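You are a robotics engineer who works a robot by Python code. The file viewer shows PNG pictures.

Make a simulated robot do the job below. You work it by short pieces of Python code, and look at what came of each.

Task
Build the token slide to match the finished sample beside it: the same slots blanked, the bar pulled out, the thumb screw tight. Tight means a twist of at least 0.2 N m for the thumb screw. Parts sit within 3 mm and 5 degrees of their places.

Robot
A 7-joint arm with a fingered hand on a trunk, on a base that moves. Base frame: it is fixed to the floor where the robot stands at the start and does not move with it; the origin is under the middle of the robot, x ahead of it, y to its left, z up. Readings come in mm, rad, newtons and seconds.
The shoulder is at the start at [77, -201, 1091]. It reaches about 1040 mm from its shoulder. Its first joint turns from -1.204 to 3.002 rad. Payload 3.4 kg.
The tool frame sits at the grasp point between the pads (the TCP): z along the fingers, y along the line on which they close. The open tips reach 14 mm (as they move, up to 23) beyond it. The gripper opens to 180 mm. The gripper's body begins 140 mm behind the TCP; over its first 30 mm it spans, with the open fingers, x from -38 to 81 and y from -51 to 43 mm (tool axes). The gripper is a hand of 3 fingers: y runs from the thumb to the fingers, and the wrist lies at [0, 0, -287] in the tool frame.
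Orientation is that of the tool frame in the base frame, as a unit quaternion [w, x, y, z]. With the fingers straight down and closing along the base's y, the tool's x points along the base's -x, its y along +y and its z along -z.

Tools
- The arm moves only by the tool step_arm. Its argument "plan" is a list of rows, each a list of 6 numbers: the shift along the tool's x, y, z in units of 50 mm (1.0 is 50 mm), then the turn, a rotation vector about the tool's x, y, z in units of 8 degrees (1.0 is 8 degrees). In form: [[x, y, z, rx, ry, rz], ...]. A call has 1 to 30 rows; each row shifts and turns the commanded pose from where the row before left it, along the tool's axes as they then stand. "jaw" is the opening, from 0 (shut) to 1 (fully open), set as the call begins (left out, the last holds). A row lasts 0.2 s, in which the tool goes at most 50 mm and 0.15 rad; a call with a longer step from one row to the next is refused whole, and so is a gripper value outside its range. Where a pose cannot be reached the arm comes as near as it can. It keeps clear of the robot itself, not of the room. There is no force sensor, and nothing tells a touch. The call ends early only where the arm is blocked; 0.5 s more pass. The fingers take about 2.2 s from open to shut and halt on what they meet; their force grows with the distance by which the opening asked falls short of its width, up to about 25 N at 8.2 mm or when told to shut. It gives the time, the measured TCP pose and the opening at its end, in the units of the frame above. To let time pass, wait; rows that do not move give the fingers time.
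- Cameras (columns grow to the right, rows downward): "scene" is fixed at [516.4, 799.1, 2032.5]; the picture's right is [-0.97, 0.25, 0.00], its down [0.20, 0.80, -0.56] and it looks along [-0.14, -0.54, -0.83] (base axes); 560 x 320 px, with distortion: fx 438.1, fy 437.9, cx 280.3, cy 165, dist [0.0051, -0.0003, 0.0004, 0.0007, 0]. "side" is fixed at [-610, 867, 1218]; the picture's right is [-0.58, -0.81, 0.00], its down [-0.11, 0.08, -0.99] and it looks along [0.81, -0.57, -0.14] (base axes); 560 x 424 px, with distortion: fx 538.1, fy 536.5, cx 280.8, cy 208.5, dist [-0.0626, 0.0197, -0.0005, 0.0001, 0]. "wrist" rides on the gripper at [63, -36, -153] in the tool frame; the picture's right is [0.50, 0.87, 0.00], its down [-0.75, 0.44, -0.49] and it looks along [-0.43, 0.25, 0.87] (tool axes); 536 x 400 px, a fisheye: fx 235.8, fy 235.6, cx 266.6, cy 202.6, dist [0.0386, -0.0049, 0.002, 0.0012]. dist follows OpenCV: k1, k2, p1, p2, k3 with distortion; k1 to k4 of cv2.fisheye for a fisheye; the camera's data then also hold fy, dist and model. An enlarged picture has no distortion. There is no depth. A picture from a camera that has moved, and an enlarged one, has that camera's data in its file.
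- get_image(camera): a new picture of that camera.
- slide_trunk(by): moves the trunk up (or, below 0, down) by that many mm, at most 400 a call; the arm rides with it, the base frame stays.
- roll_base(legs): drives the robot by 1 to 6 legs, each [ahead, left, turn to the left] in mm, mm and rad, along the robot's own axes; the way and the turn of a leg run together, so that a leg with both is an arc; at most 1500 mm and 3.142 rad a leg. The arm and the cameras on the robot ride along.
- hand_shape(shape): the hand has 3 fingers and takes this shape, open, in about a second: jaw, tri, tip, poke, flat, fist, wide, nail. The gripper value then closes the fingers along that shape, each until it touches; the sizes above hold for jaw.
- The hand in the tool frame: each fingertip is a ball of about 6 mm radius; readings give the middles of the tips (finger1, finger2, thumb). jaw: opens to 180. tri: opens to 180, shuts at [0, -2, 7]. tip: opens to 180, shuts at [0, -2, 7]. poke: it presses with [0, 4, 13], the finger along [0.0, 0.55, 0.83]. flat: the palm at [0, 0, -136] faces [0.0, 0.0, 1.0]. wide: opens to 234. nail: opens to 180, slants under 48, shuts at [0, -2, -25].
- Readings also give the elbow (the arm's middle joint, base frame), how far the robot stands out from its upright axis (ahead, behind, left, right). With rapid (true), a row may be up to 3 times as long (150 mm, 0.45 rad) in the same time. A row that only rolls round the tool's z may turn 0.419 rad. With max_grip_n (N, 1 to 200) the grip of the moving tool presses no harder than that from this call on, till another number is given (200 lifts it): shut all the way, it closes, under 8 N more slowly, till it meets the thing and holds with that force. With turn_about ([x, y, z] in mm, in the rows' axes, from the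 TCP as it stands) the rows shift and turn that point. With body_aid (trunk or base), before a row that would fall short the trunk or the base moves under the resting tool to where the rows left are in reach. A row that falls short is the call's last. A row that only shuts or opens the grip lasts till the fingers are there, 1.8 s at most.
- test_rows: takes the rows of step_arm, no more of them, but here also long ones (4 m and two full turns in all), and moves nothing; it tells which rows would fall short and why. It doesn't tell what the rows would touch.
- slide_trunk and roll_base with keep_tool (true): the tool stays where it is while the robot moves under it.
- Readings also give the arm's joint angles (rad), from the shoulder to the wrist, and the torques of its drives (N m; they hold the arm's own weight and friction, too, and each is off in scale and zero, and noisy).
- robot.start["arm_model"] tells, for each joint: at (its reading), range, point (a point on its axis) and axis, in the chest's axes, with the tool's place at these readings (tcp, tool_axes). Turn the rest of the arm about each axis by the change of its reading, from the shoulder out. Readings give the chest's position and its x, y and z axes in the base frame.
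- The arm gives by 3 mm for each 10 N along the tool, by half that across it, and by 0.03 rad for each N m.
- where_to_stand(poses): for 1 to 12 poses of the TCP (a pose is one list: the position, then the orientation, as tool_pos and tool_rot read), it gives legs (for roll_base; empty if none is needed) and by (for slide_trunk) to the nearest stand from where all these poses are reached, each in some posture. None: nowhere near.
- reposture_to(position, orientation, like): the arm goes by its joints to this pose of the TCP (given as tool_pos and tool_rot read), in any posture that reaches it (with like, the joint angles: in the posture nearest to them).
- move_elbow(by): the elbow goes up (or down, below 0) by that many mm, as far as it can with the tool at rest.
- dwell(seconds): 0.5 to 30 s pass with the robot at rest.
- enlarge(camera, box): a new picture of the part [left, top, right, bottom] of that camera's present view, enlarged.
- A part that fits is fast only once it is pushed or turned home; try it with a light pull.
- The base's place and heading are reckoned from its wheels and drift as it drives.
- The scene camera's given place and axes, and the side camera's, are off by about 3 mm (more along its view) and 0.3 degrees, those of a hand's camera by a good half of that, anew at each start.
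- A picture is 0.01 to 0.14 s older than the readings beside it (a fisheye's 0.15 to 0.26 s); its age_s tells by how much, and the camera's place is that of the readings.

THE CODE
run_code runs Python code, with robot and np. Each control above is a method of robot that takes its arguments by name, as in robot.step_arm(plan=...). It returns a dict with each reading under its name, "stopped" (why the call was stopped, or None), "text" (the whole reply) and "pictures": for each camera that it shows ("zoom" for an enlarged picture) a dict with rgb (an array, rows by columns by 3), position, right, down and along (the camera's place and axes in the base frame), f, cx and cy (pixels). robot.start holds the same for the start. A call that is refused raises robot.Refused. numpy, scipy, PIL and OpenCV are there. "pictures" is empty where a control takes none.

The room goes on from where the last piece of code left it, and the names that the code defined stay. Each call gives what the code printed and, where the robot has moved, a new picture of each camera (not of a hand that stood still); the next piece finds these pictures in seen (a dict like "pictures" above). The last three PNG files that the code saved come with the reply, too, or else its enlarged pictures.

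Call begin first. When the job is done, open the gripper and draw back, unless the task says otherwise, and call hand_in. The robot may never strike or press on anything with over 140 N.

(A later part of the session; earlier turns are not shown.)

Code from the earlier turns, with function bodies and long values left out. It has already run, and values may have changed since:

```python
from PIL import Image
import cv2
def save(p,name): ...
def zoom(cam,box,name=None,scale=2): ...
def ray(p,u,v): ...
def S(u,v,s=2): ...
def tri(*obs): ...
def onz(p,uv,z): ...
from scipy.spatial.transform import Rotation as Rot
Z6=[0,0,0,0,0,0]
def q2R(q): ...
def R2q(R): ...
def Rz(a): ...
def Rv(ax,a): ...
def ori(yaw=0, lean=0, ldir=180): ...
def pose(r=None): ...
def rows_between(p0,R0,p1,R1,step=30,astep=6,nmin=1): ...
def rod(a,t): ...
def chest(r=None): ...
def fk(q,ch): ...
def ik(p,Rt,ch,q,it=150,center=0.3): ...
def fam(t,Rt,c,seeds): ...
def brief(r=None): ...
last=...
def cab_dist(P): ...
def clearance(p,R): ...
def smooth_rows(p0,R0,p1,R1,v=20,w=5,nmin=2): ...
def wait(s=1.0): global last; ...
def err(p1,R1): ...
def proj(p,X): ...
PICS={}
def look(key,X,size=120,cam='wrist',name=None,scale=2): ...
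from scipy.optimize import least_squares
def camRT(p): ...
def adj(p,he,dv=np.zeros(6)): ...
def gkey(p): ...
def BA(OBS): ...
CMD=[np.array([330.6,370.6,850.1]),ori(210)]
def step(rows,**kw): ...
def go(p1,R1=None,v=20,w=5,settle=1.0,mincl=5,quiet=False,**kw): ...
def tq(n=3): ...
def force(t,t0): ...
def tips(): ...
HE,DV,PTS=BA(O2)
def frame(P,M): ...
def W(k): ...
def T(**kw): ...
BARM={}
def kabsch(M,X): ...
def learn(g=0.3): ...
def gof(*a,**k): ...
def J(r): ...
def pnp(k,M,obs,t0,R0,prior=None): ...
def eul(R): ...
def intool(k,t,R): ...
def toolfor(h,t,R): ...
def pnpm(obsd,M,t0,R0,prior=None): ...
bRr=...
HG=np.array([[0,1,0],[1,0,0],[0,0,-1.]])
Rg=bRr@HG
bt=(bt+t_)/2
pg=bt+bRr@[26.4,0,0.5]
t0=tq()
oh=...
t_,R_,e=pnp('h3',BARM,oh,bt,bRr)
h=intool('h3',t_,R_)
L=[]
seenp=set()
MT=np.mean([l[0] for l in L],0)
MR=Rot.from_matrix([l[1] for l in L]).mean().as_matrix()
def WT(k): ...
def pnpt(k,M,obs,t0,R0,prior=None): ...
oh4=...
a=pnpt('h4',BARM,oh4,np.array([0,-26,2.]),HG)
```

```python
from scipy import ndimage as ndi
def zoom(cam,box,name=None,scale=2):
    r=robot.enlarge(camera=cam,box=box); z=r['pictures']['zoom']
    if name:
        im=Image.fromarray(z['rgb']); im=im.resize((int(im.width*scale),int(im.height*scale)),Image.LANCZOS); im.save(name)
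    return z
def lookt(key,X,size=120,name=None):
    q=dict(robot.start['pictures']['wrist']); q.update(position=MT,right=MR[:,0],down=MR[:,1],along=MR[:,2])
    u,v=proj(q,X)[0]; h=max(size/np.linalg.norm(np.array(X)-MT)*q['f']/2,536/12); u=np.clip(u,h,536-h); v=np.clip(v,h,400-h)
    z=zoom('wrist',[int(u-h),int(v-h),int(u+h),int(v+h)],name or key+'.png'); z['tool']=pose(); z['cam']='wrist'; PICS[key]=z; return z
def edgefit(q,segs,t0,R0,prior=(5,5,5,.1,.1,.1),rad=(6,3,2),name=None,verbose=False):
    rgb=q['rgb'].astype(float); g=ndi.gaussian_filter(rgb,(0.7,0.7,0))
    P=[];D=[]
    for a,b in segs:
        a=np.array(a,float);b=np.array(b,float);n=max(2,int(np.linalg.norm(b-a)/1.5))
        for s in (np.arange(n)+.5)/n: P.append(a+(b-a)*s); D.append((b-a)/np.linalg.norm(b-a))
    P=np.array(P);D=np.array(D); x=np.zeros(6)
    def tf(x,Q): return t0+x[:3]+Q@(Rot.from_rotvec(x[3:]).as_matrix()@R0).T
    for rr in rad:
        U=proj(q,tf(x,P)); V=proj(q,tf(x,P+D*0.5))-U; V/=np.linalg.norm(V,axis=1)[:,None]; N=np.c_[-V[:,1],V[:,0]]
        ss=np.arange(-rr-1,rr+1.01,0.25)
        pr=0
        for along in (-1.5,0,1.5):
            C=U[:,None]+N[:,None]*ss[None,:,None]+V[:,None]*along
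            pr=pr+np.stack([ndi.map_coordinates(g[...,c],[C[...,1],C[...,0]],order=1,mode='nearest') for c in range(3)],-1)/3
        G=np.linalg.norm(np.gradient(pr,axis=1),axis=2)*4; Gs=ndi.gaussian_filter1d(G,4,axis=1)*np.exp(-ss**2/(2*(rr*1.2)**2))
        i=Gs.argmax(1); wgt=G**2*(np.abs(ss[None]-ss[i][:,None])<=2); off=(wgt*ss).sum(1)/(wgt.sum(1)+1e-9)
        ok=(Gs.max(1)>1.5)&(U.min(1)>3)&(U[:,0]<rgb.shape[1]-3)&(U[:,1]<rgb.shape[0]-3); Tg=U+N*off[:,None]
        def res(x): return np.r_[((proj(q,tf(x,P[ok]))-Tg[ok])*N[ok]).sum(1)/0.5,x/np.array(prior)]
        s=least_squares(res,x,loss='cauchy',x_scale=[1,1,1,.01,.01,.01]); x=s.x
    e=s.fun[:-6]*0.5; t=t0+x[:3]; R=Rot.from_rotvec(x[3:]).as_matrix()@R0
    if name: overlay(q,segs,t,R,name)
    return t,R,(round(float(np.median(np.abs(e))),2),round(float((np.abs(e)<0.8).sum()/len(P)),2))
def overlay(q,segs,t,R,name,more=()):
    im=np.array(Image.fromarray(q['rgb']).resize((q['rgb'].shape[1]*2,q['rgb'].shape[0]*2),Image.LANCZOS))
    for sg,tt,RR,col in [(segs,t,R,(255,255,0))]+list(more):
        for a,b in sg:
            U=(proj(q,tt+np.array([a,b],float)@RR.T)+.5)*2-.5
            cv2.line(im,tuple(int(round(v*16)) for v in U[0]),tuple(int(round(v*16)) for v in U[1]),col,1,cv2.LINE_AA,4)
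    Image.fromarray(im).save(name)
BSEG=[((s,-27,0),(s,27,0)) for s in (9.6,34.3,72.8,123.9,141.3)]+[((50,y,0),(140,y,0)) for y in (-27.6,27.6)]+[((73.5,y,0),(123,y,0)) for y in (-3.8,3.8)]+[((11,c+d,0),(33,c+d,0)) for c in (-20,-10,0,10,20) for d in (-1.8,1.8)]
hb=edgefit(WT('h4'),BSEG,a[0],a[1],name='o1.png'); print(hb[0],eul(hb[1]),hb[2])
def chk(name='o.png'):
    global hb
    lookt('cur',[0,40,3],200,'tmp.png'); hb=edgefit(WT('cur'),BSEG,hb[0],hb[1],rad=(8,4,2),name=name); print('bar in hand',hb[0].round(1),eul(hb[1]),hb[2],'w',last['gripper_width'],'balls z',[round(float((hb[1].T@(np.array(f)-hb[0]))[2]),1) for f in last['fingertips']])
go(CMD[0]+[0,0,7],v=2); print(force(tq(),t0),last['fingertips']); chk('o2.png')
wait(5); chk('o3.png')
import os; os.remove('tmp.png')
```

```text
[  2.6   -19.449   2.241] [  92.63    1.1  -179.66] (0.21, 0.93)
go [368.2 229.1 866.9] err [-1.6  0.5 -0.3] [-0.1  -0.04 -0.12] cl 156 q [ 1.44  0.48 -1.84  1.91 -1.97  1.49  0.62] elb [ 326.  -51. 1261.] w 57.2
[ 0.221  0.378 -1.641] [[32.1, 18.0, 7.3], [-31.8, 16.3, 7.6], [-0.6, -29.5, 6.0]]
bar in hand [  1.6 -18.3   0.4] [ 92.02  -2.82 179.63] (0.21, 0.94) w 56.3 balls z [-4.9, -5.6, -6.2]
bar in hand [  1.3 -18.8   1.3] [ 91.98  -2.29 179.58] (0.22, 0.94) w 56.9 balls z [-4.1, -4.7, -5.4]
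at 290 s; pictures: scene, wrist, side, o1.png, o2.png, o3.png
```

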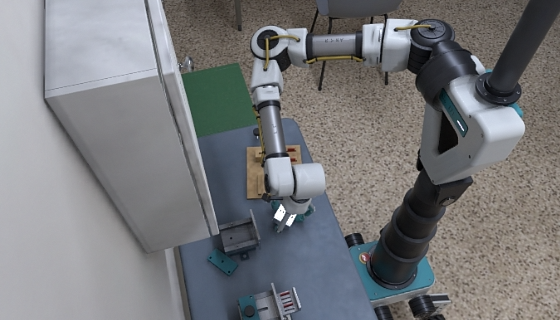

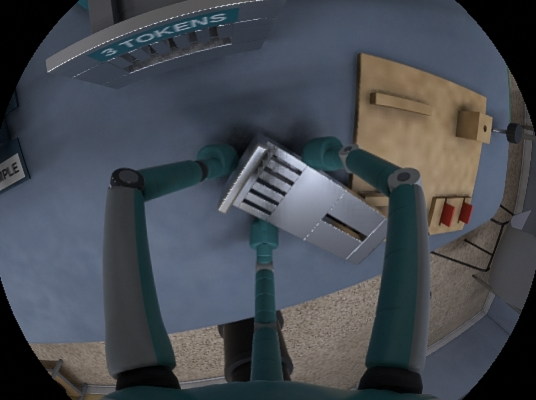

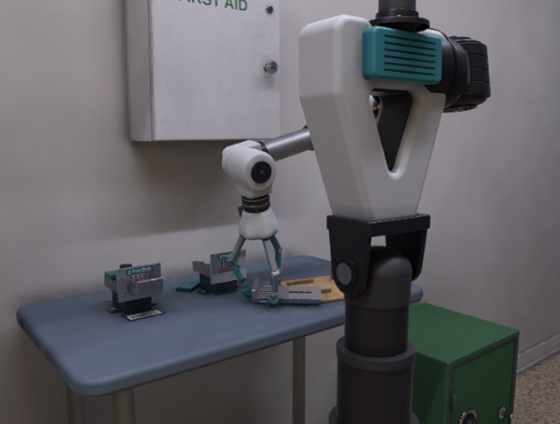

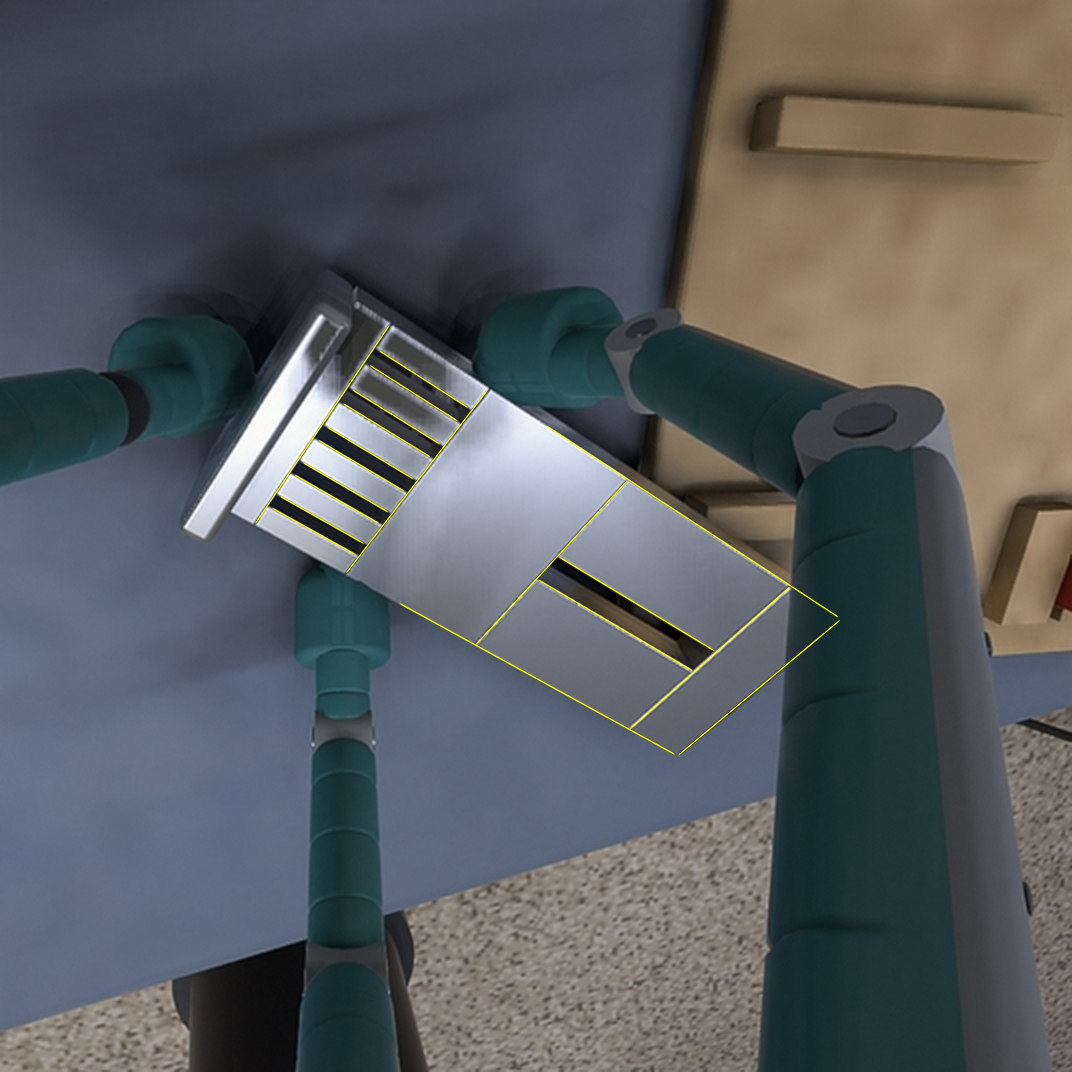

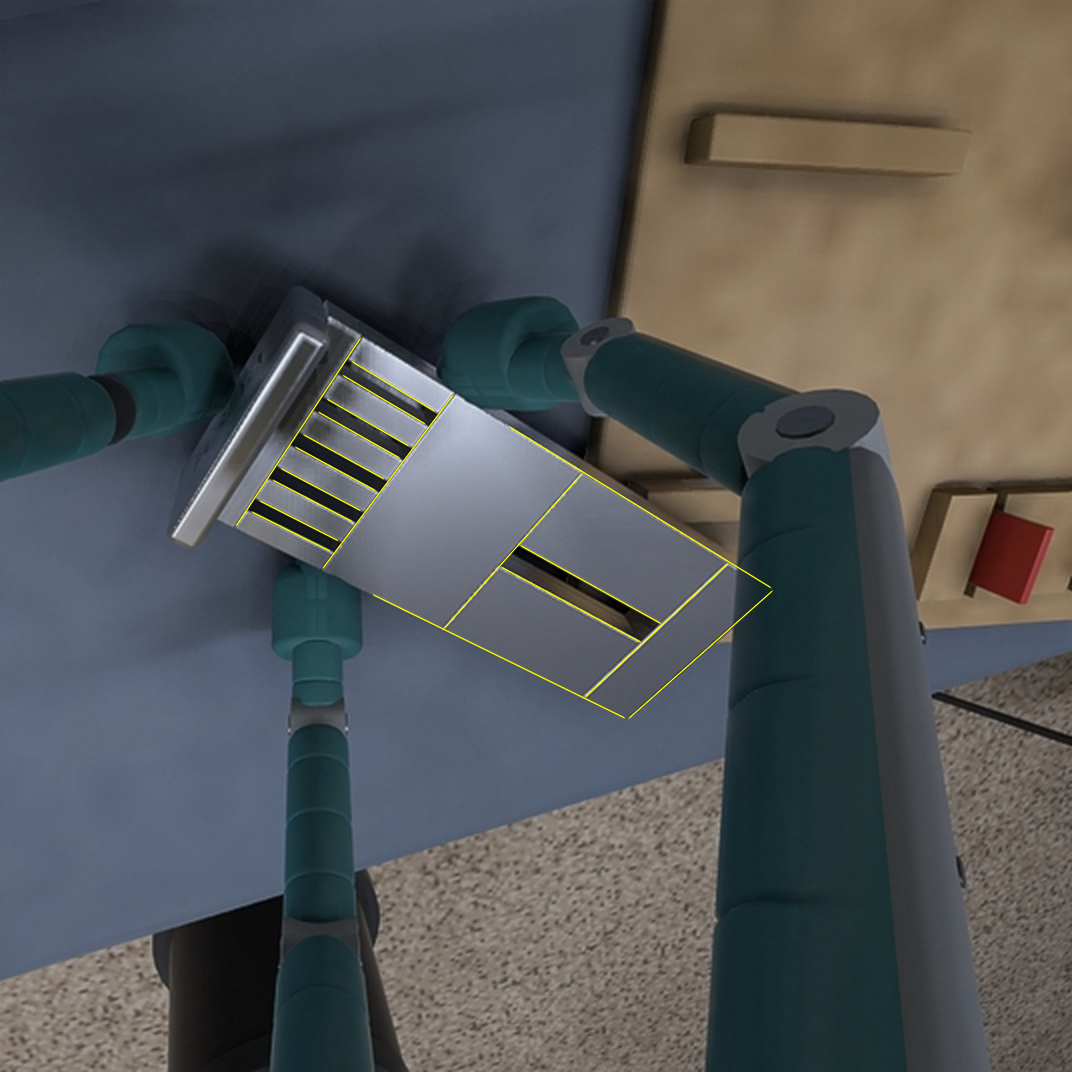

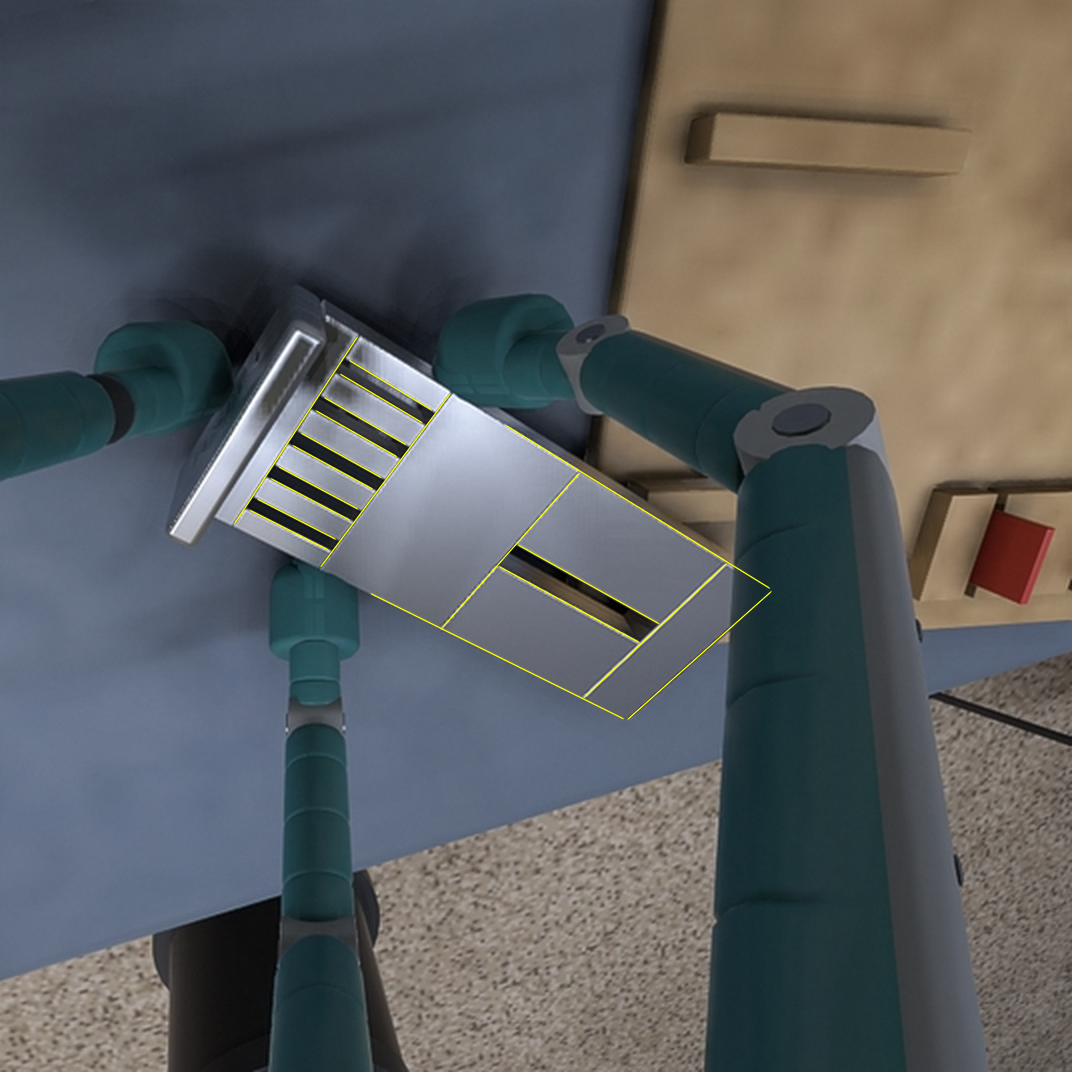

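```python
go(CMD[0]+[0,0,-4.5],v=2,settle=0.5); print(force(tq(),t0),last['fingertips']); chk('o2.png')
SG=np.diag([1.,-1,-1])
for k in ('g2','g3'):
    f=edgefit(WT(k),BSEG,np.array([-64.3,-16,2.]),Rz(0.9)@SG,rad=(8,5,3,2),name='o_'+k+'.png'); print(k,f[0],eul(f[1]),f[2])
```

```text
go [368.2 229.1 862.4] err [-1.2  0.2  0.1] [-0.12 -0.03 -0.01] cl 156 q [ 1.44  0.47 -1.84  1.91 -1.98  1.48  0.62] elb [ 329.  -51. 1258.] w 55.4
[ 0.172  0.689 -0.552] [[31.5, 17.3, 7.7], [-33.1, 17.8, 8.9], [-0.5, -33.7, 7.2]]
bar in hand [  1.2 -18.2   4. ] [ 91.7    0.67 179.69] (0.2, 0.92) w 56.0 balls z [-4.0, -5.5, -3.1]
g2 [-64.28  -17.196   0.077] [   0.44    0.09 -179.2 ] (0.26, 0.93)
g3 [-64.522 -17.437   1.049] [   0.63    0.73 -179.29] (0.28, 0.93)
at 293 s; pictures: scene, wrist, side, o2.png, o_g2.png, o_g3.png
```

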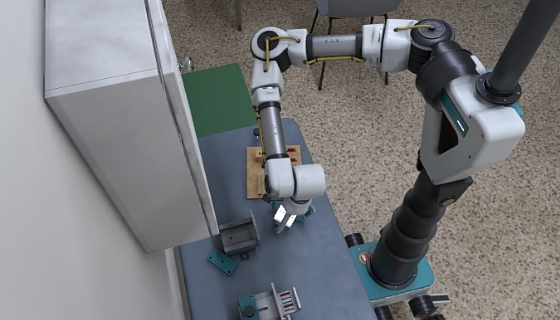

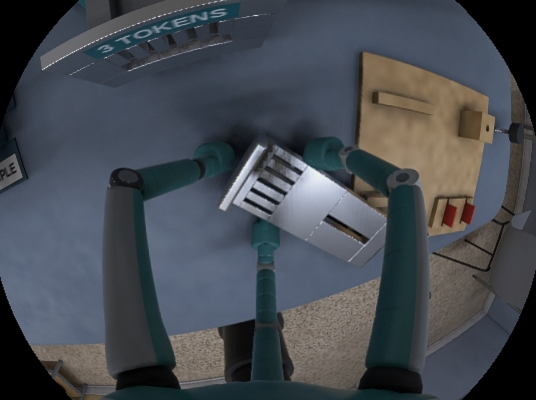

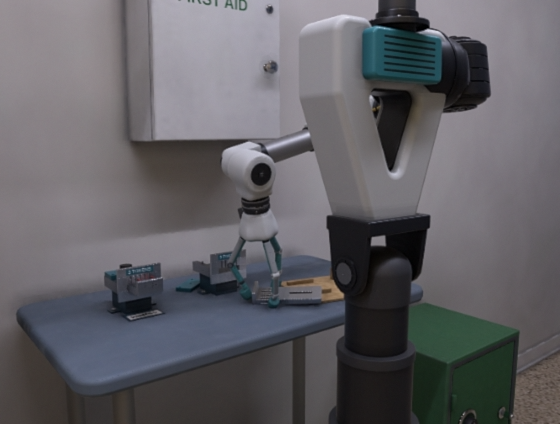

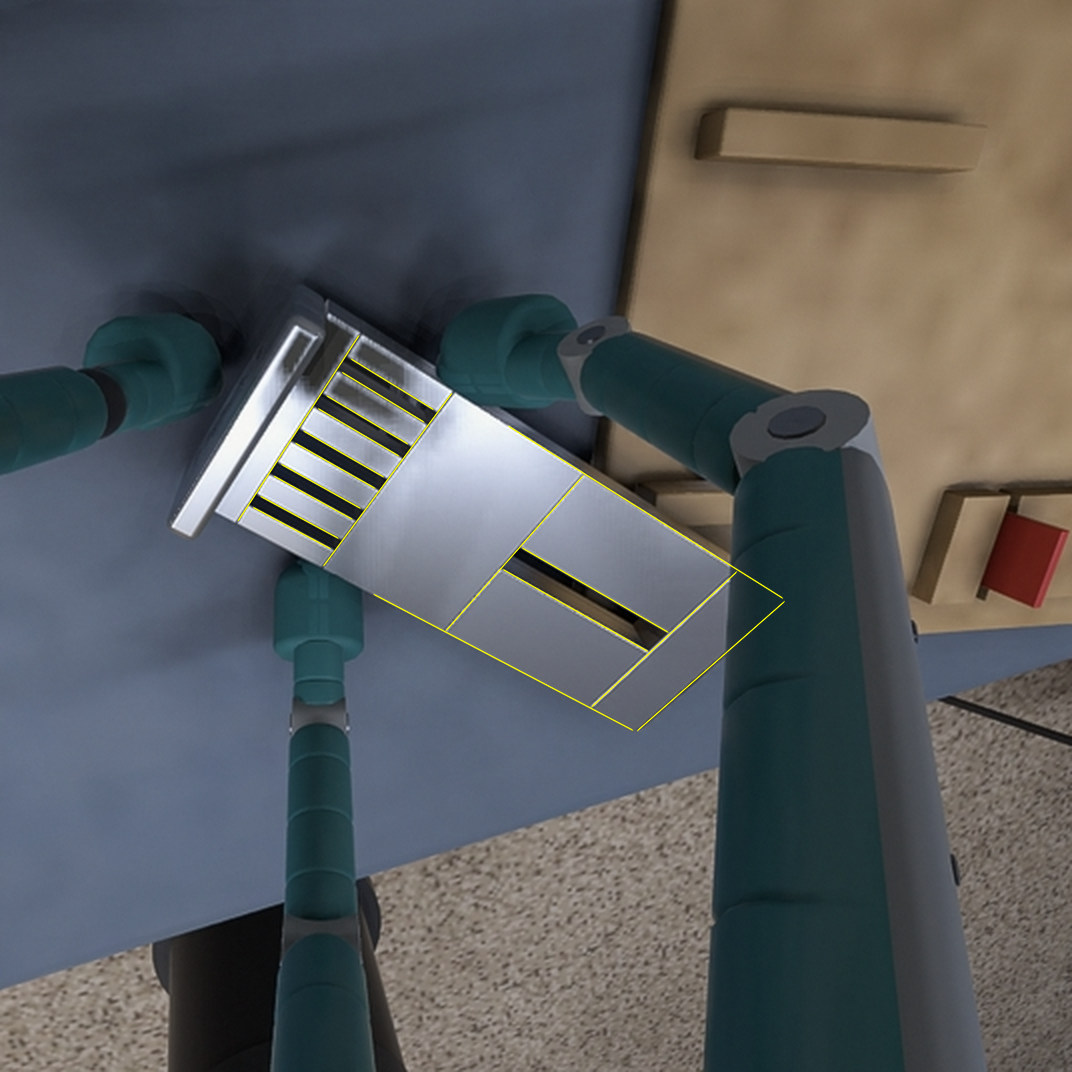

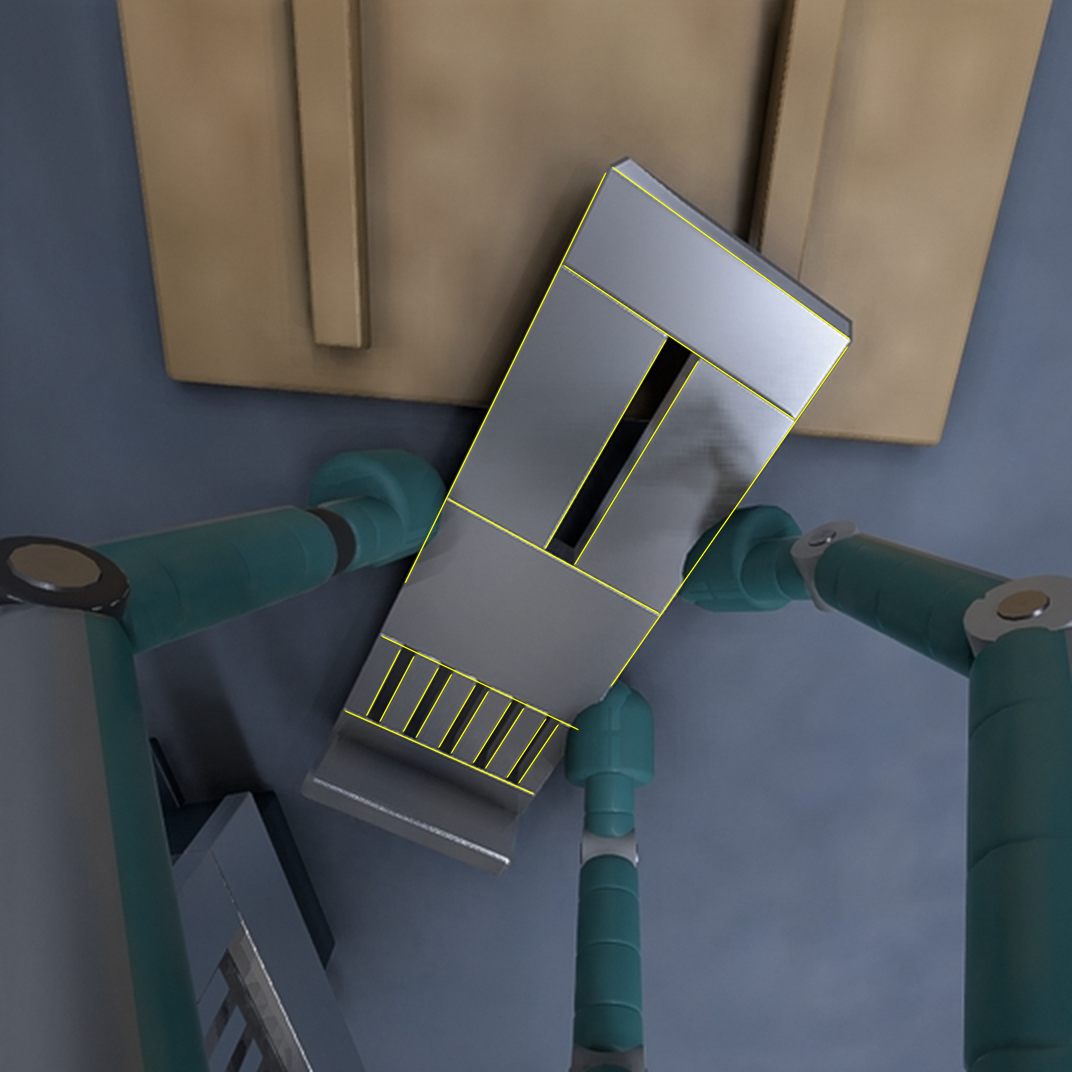

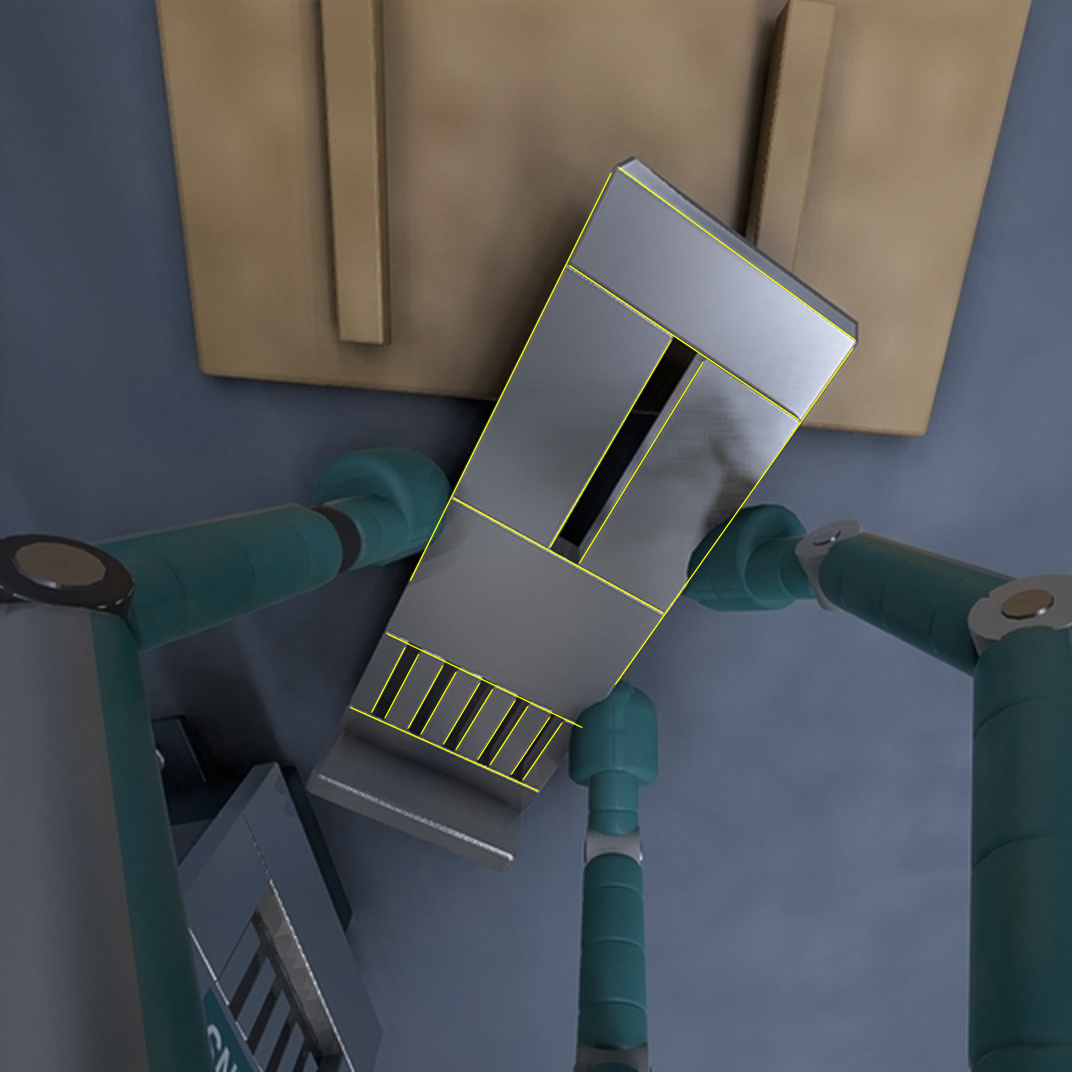

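```python
step([Z6],jaw=J(44)); wait(0.5)
chk('o1.png')
def world(h):
    p,R=CMD; return p+R@h[0],R@h[1]
bt,bRr=world(hb); print(bt,eul(bRr))
Rg=bRr@HG; pg=bt+bRr@[26.4,0,1.0]; go(pg,Rg,v=3,w=1); print(force(tq(),t0)); chk('o1.png')
step([Z6],jaw=J(40))
step([Z6],jaw=0,max_grip_n=15); print(last['t'],last['gripper_width'],last['fingertips'])
for i in range(5): wait(0.5); print(last['t'],last['gripper_width'],last['fingertips'])
print(force(tq(),t0)); chk('o2.png')
```

```text
bar in hand [  1.2 -14.7   4.3] [ 91.65   0.74 179.9 ] (0.21, 0.93) w 75.8 balls z [-4.0, -3.4, -1.9]
[378.914 238.96  857.625] [-130.65   -3.64   13.52]
go [361.6 219.2 860.3] err [-1.1  1.7  0.4] [-0.23  0.24 -0.02] cl 157 q [ 1.43  0.49 -1.85  1.92 -1.97  1.49  0.64] elb [ 325.  -55. 1256.] w 76.4
[ 0.301 -0.001  3.863]
bar in hand [ -0.9 -15.    3.7] [ 90.07   0.21 179.87] (0.25, 0.59) w 76.4 balls z [-4.3, -3.2, -2.8]
302.1 55.9 [[32.1, 15.4, 6.9], [-32.3, 16.4, 5.9], [-0.1, -27.7, 5.4]]
302.6 55.9 [[31.1, 16.8, 6.7], [-31.8, 16.3, 5.9], [-0.1, -27.7, 5.4]]
303.1 56.0 [[31.1, 16.8, 6.7], [-31.8, 17.8, 6.3], [-0.1, -26.9, 4.8]]
303.6 55.5 [[30.8, 18.4, 7.2], [-31.8, 17.8, 6.3], [-0.1, -26.9, 4.8]]
304.1 54.5 [[30.8, 18.4, 7.2], [-31.8, 18.4, 7.5], [-0.8, -26.1, 6.8]]
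304.6 54.8 [[30.8, 18.4, 7.2], [-32.2, 19.2, 7.0], [-0.8, -26.1, 6.8]]
[ 0.074  0.561 -0.636]
bar in hand [  0.4 -15.8   1.2] [ 90.97   0.06 179.89] (0.2, 0.91) w 54.2 balls z [-6.0, -5.9, -5.6]
at 306 s; pictures: scene, wrist, side, o1.png, tmp.png, o2.png
```

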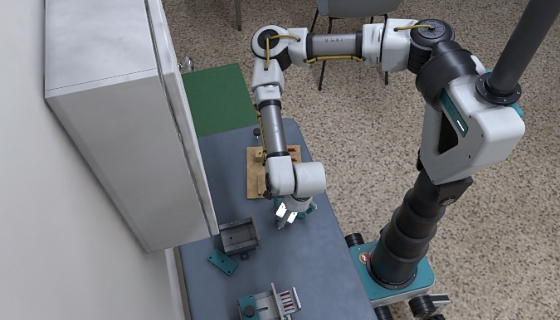

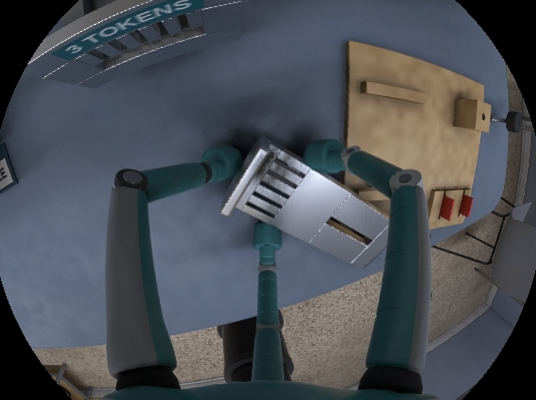

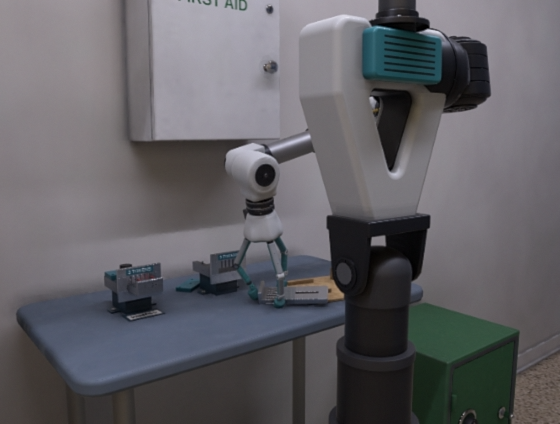

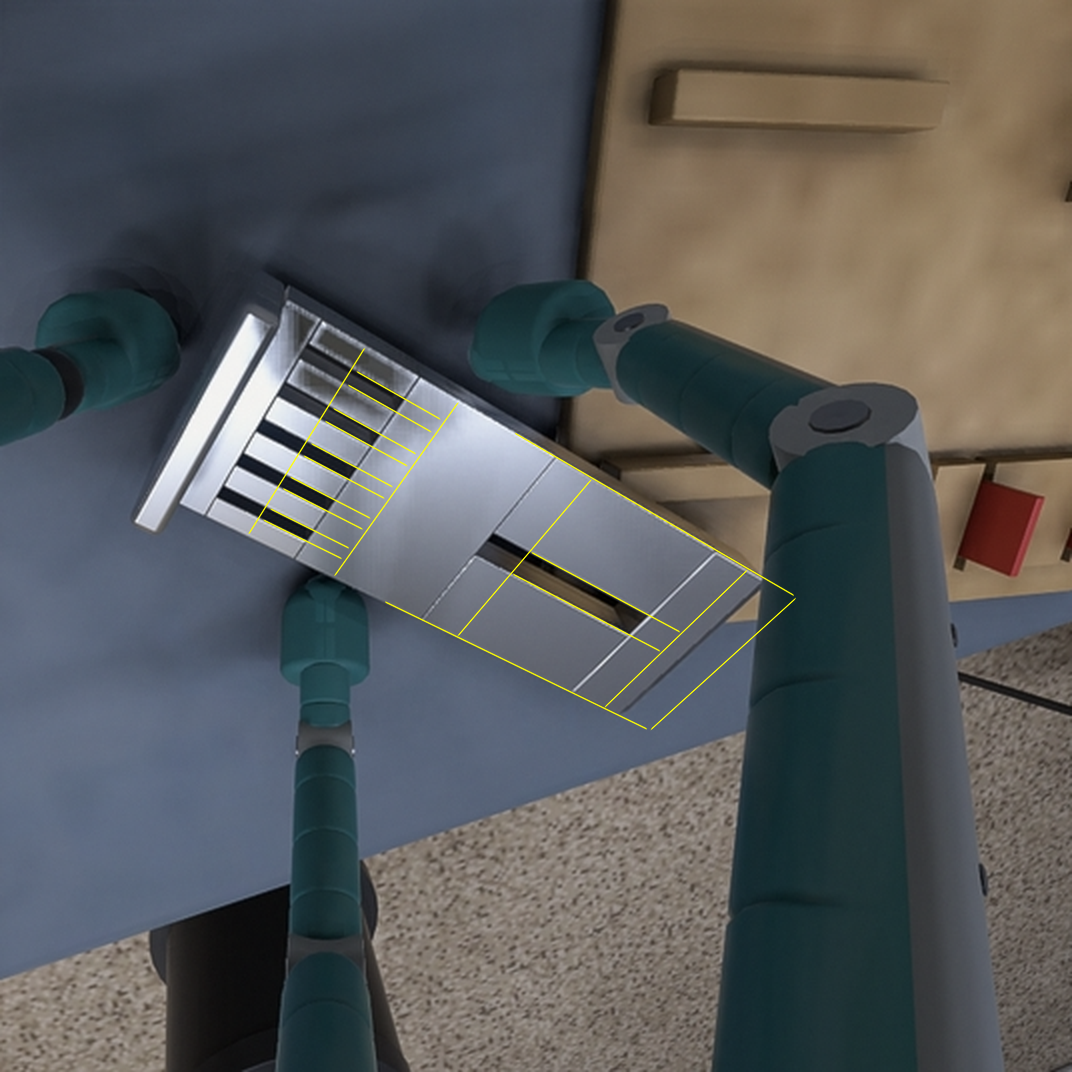

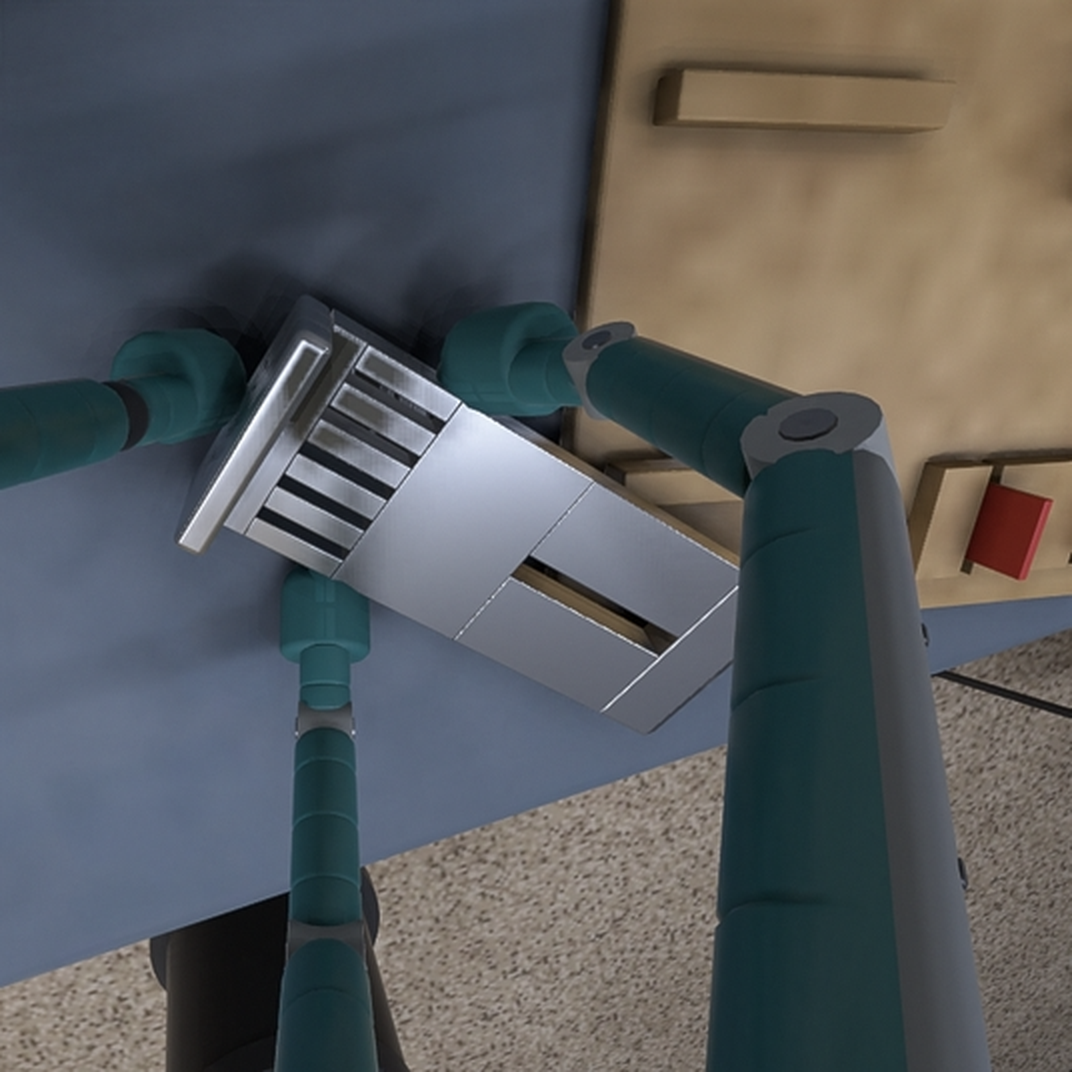

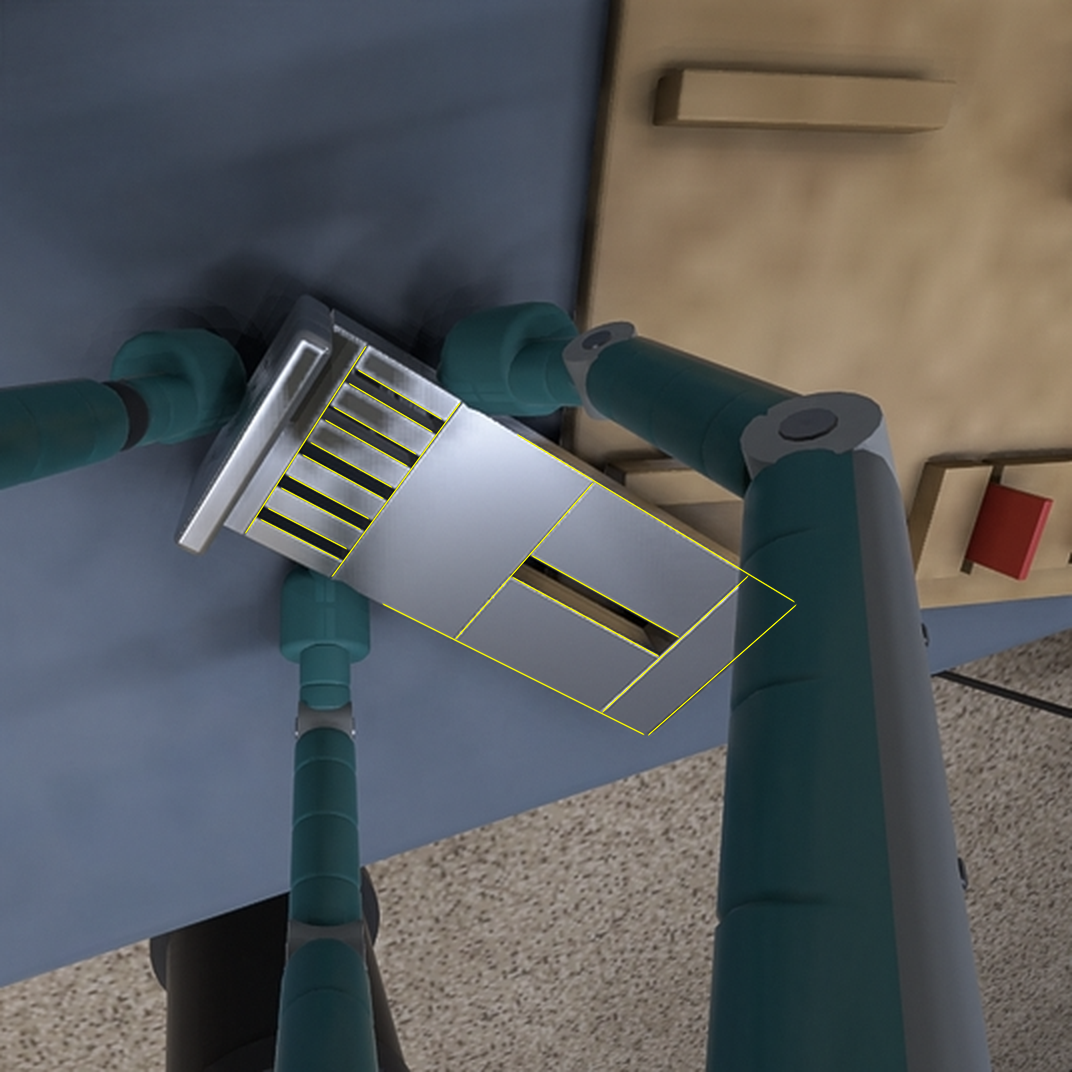

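```python
def chk(name='o.png',rad=(8,4,2)):
    global hb
    z=lookt('cur',[0,40,3],200,name); hb=edgefit(WT('cur'),BSEG,hb[0],hb[1],rad=rad,name=name); print('t',last['t'],'bar in hand',hb[0].round(1),eul(hb[1]),hb[2],'w',last['gripper_width'],'balls z',[round(float((hb[1].T@(np.array(f)-hb[0]))[2]),1) for f in last['fingertips']],last['fingertips'])
go(CMD[0]+[0,0,7],v=2,settle=0.5); print(force(tq(),t0)); chk()
wait(4); chk()
for i in range(2):
    go(CMD[0]+[0,0,3],v=3,settle=0,quiet=True); go(CMD[0]-[0,0,3],v=3,settle=0,quiet=True); chk()
look('h5s',bt+bRr@[65,0,0]-[9,8,0],200,cam='side')
```

```text
go [361.6 219.2 867.3] err [-0.5  1.  -0.6] [-0.03 -0.17  0.18] cl 159 q [ 1.44  0.5  -1.84  1.93 -1.97  1.5   0.64] elb [ 322.  -61. 1261.] w 54.1
[ 0.333  0.3   -2.059]
t 309.5 bar in hand [  0.5 -15.4   0.3] [  91.2    -1.97 -179.87] (0.18, 0.92) w 54.1 balls z [-5.6, -5.4, -6.8] [[30.2, 19.2, 7.0], [-32.2, 19.2, 7.0], [-0.8, -26.1, 6.8]]
t 313.5 bar in hand [  0.6 -15.7  -0.2] [  91.26   -2.28 -179.8 ] (0.2, 0.93) w 54.4 balls z [-6.0, -5.7, -7.5] [[30.2, 19.2, 7.0], [-32.2, 19.2, 7.0], [-0.8, -26.1, 6.8]]
t 315.0 bar in hand [  0.6 -15.7  -0.3] [  91.27   -2.32 -179.74] (0.21, 0.93) w 54.4 balls z [-6.0, -5.7, -7.5] [[30.2, 19.2, 7.0], [-32.2, 19.2, 7.0], [-0.8, -26.1, 6.8]]
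t 316.7 bar in hand [  0.6 -15.7  -0.2] [  91.27   -2.35 -179.77] (0.2, 0.93) w 54.4 balls z [-6.0, -5.7, -7.5] [[30.2, 19.2, 7.0], [-32.2, 19.2, 7.0], [-0.8, -26.1, 6.8]]
at 317 s; pictures: scene, wrist, side, o.png, h5s.png
```

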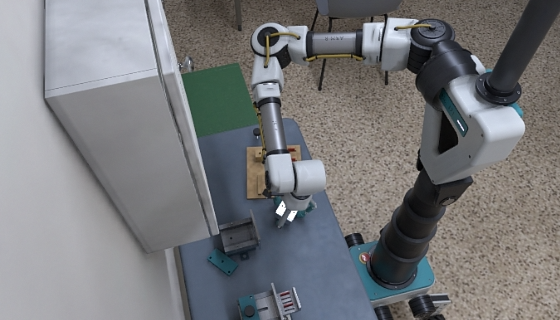

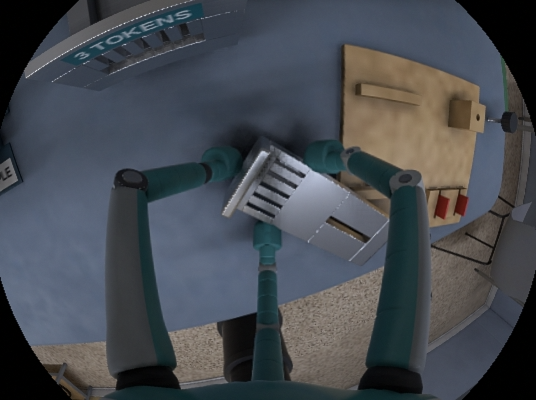

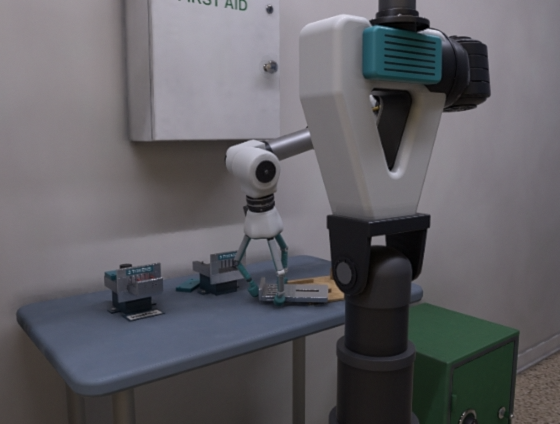

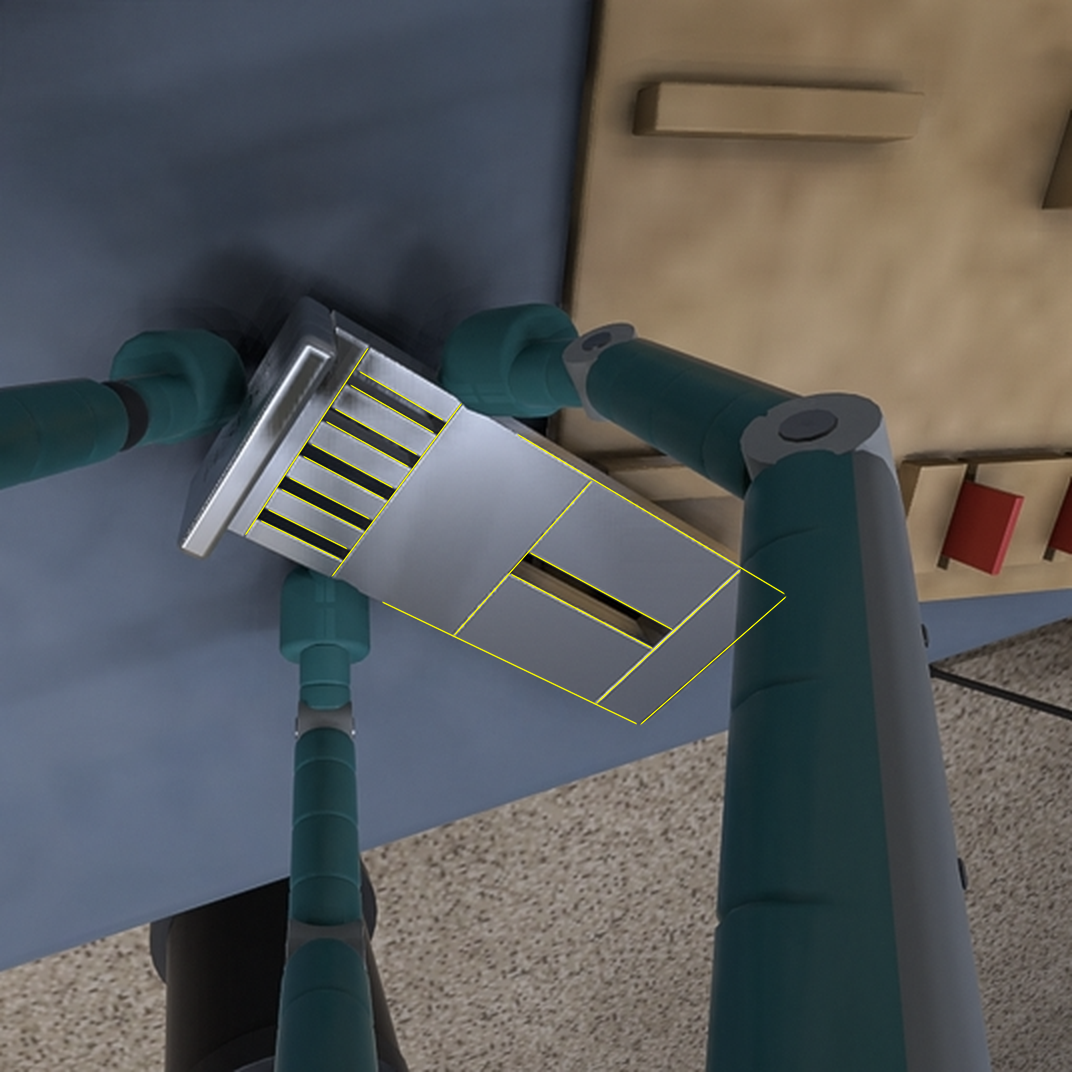

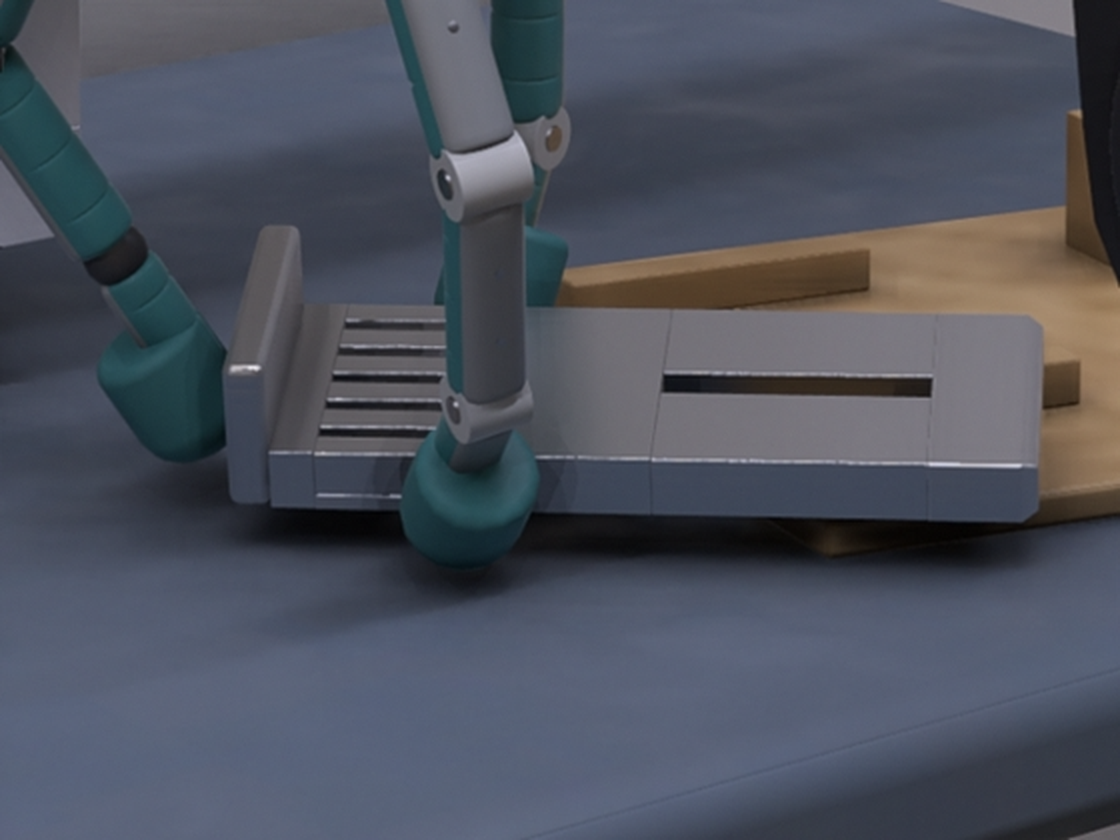

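```python
def carry(t,R,**k):
    p1,R1=toolfor(hb,t,R); go(p1,R1,quiet=True,**k); assert last['gripper_width']>48,'slip'
bt,bRr=world(hb); print(bt,eul(bRr))
carry(bt+[0,8,12],Rz(-131)@Rv([1,0,0],6)@Rv([0,1,0],-3),v=4,w=1.5,settle=0); chk()
carry([345,300,878],Rz(-125),v=8,w=2,settle=0); chk()
assert hb[2][1]>0.8
carry([300,315,878],Rz(-60),v=8,w=4,settle=0); chk()
carry([280,300,882],Rz(2.9),v=8,w=4,settle=0.5); chk()
```

```text
[372.225 230.681 866.665] [-131.33   -1.06   13.8 ]
t 318.9 bar in hand [  0.2 -15.4   0.3] [  90.96   -2.45 -179.92] (0.19, 0.92) w 54.4 balls z [-5.3, -5.1, -6.9] [[30.2, 19.2, 7.0], [-32.2, 19.2, 7.0], [-0.8, -26.1, 6.8]]
t 321.7 bar in hand [  0.3 -15.4  -0.2] [  90.85   -3.   -179.82] (0.17, 0.93) w 54.4 balls z [-5.5, -5.2, -7.5] [[30.2, 19.2, 7.0], [-32.2, 19.2, 7.0], [-0.8, -26.1, 6.8]]
t 327.0 bar in hand [  0.2 -15.2  -0.8] [  90.78   -3.87 -179.84] (0.18, 0.91) w 54.4 balls z [-5.6, -5.3, -8.3] [[30.2, 19.2, 7.0], [-32.2, 19.2, 7.0], [-0.8, -26.1, 6.8]]
t 332.7 bar in hand [  0.2 -14.8  -0.7] [ 90.8   -4.57 179.76] (0.2, 0.89) w 54.4 balls z [-4.9, -5.0, -8.4] [[30.2, 19.2, 7.0], [-32.2, 19.2, 7.0], [-0.8, -26.1, 6.8]]
at 333 s; pictures: scene, wrist, side, o.png
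```

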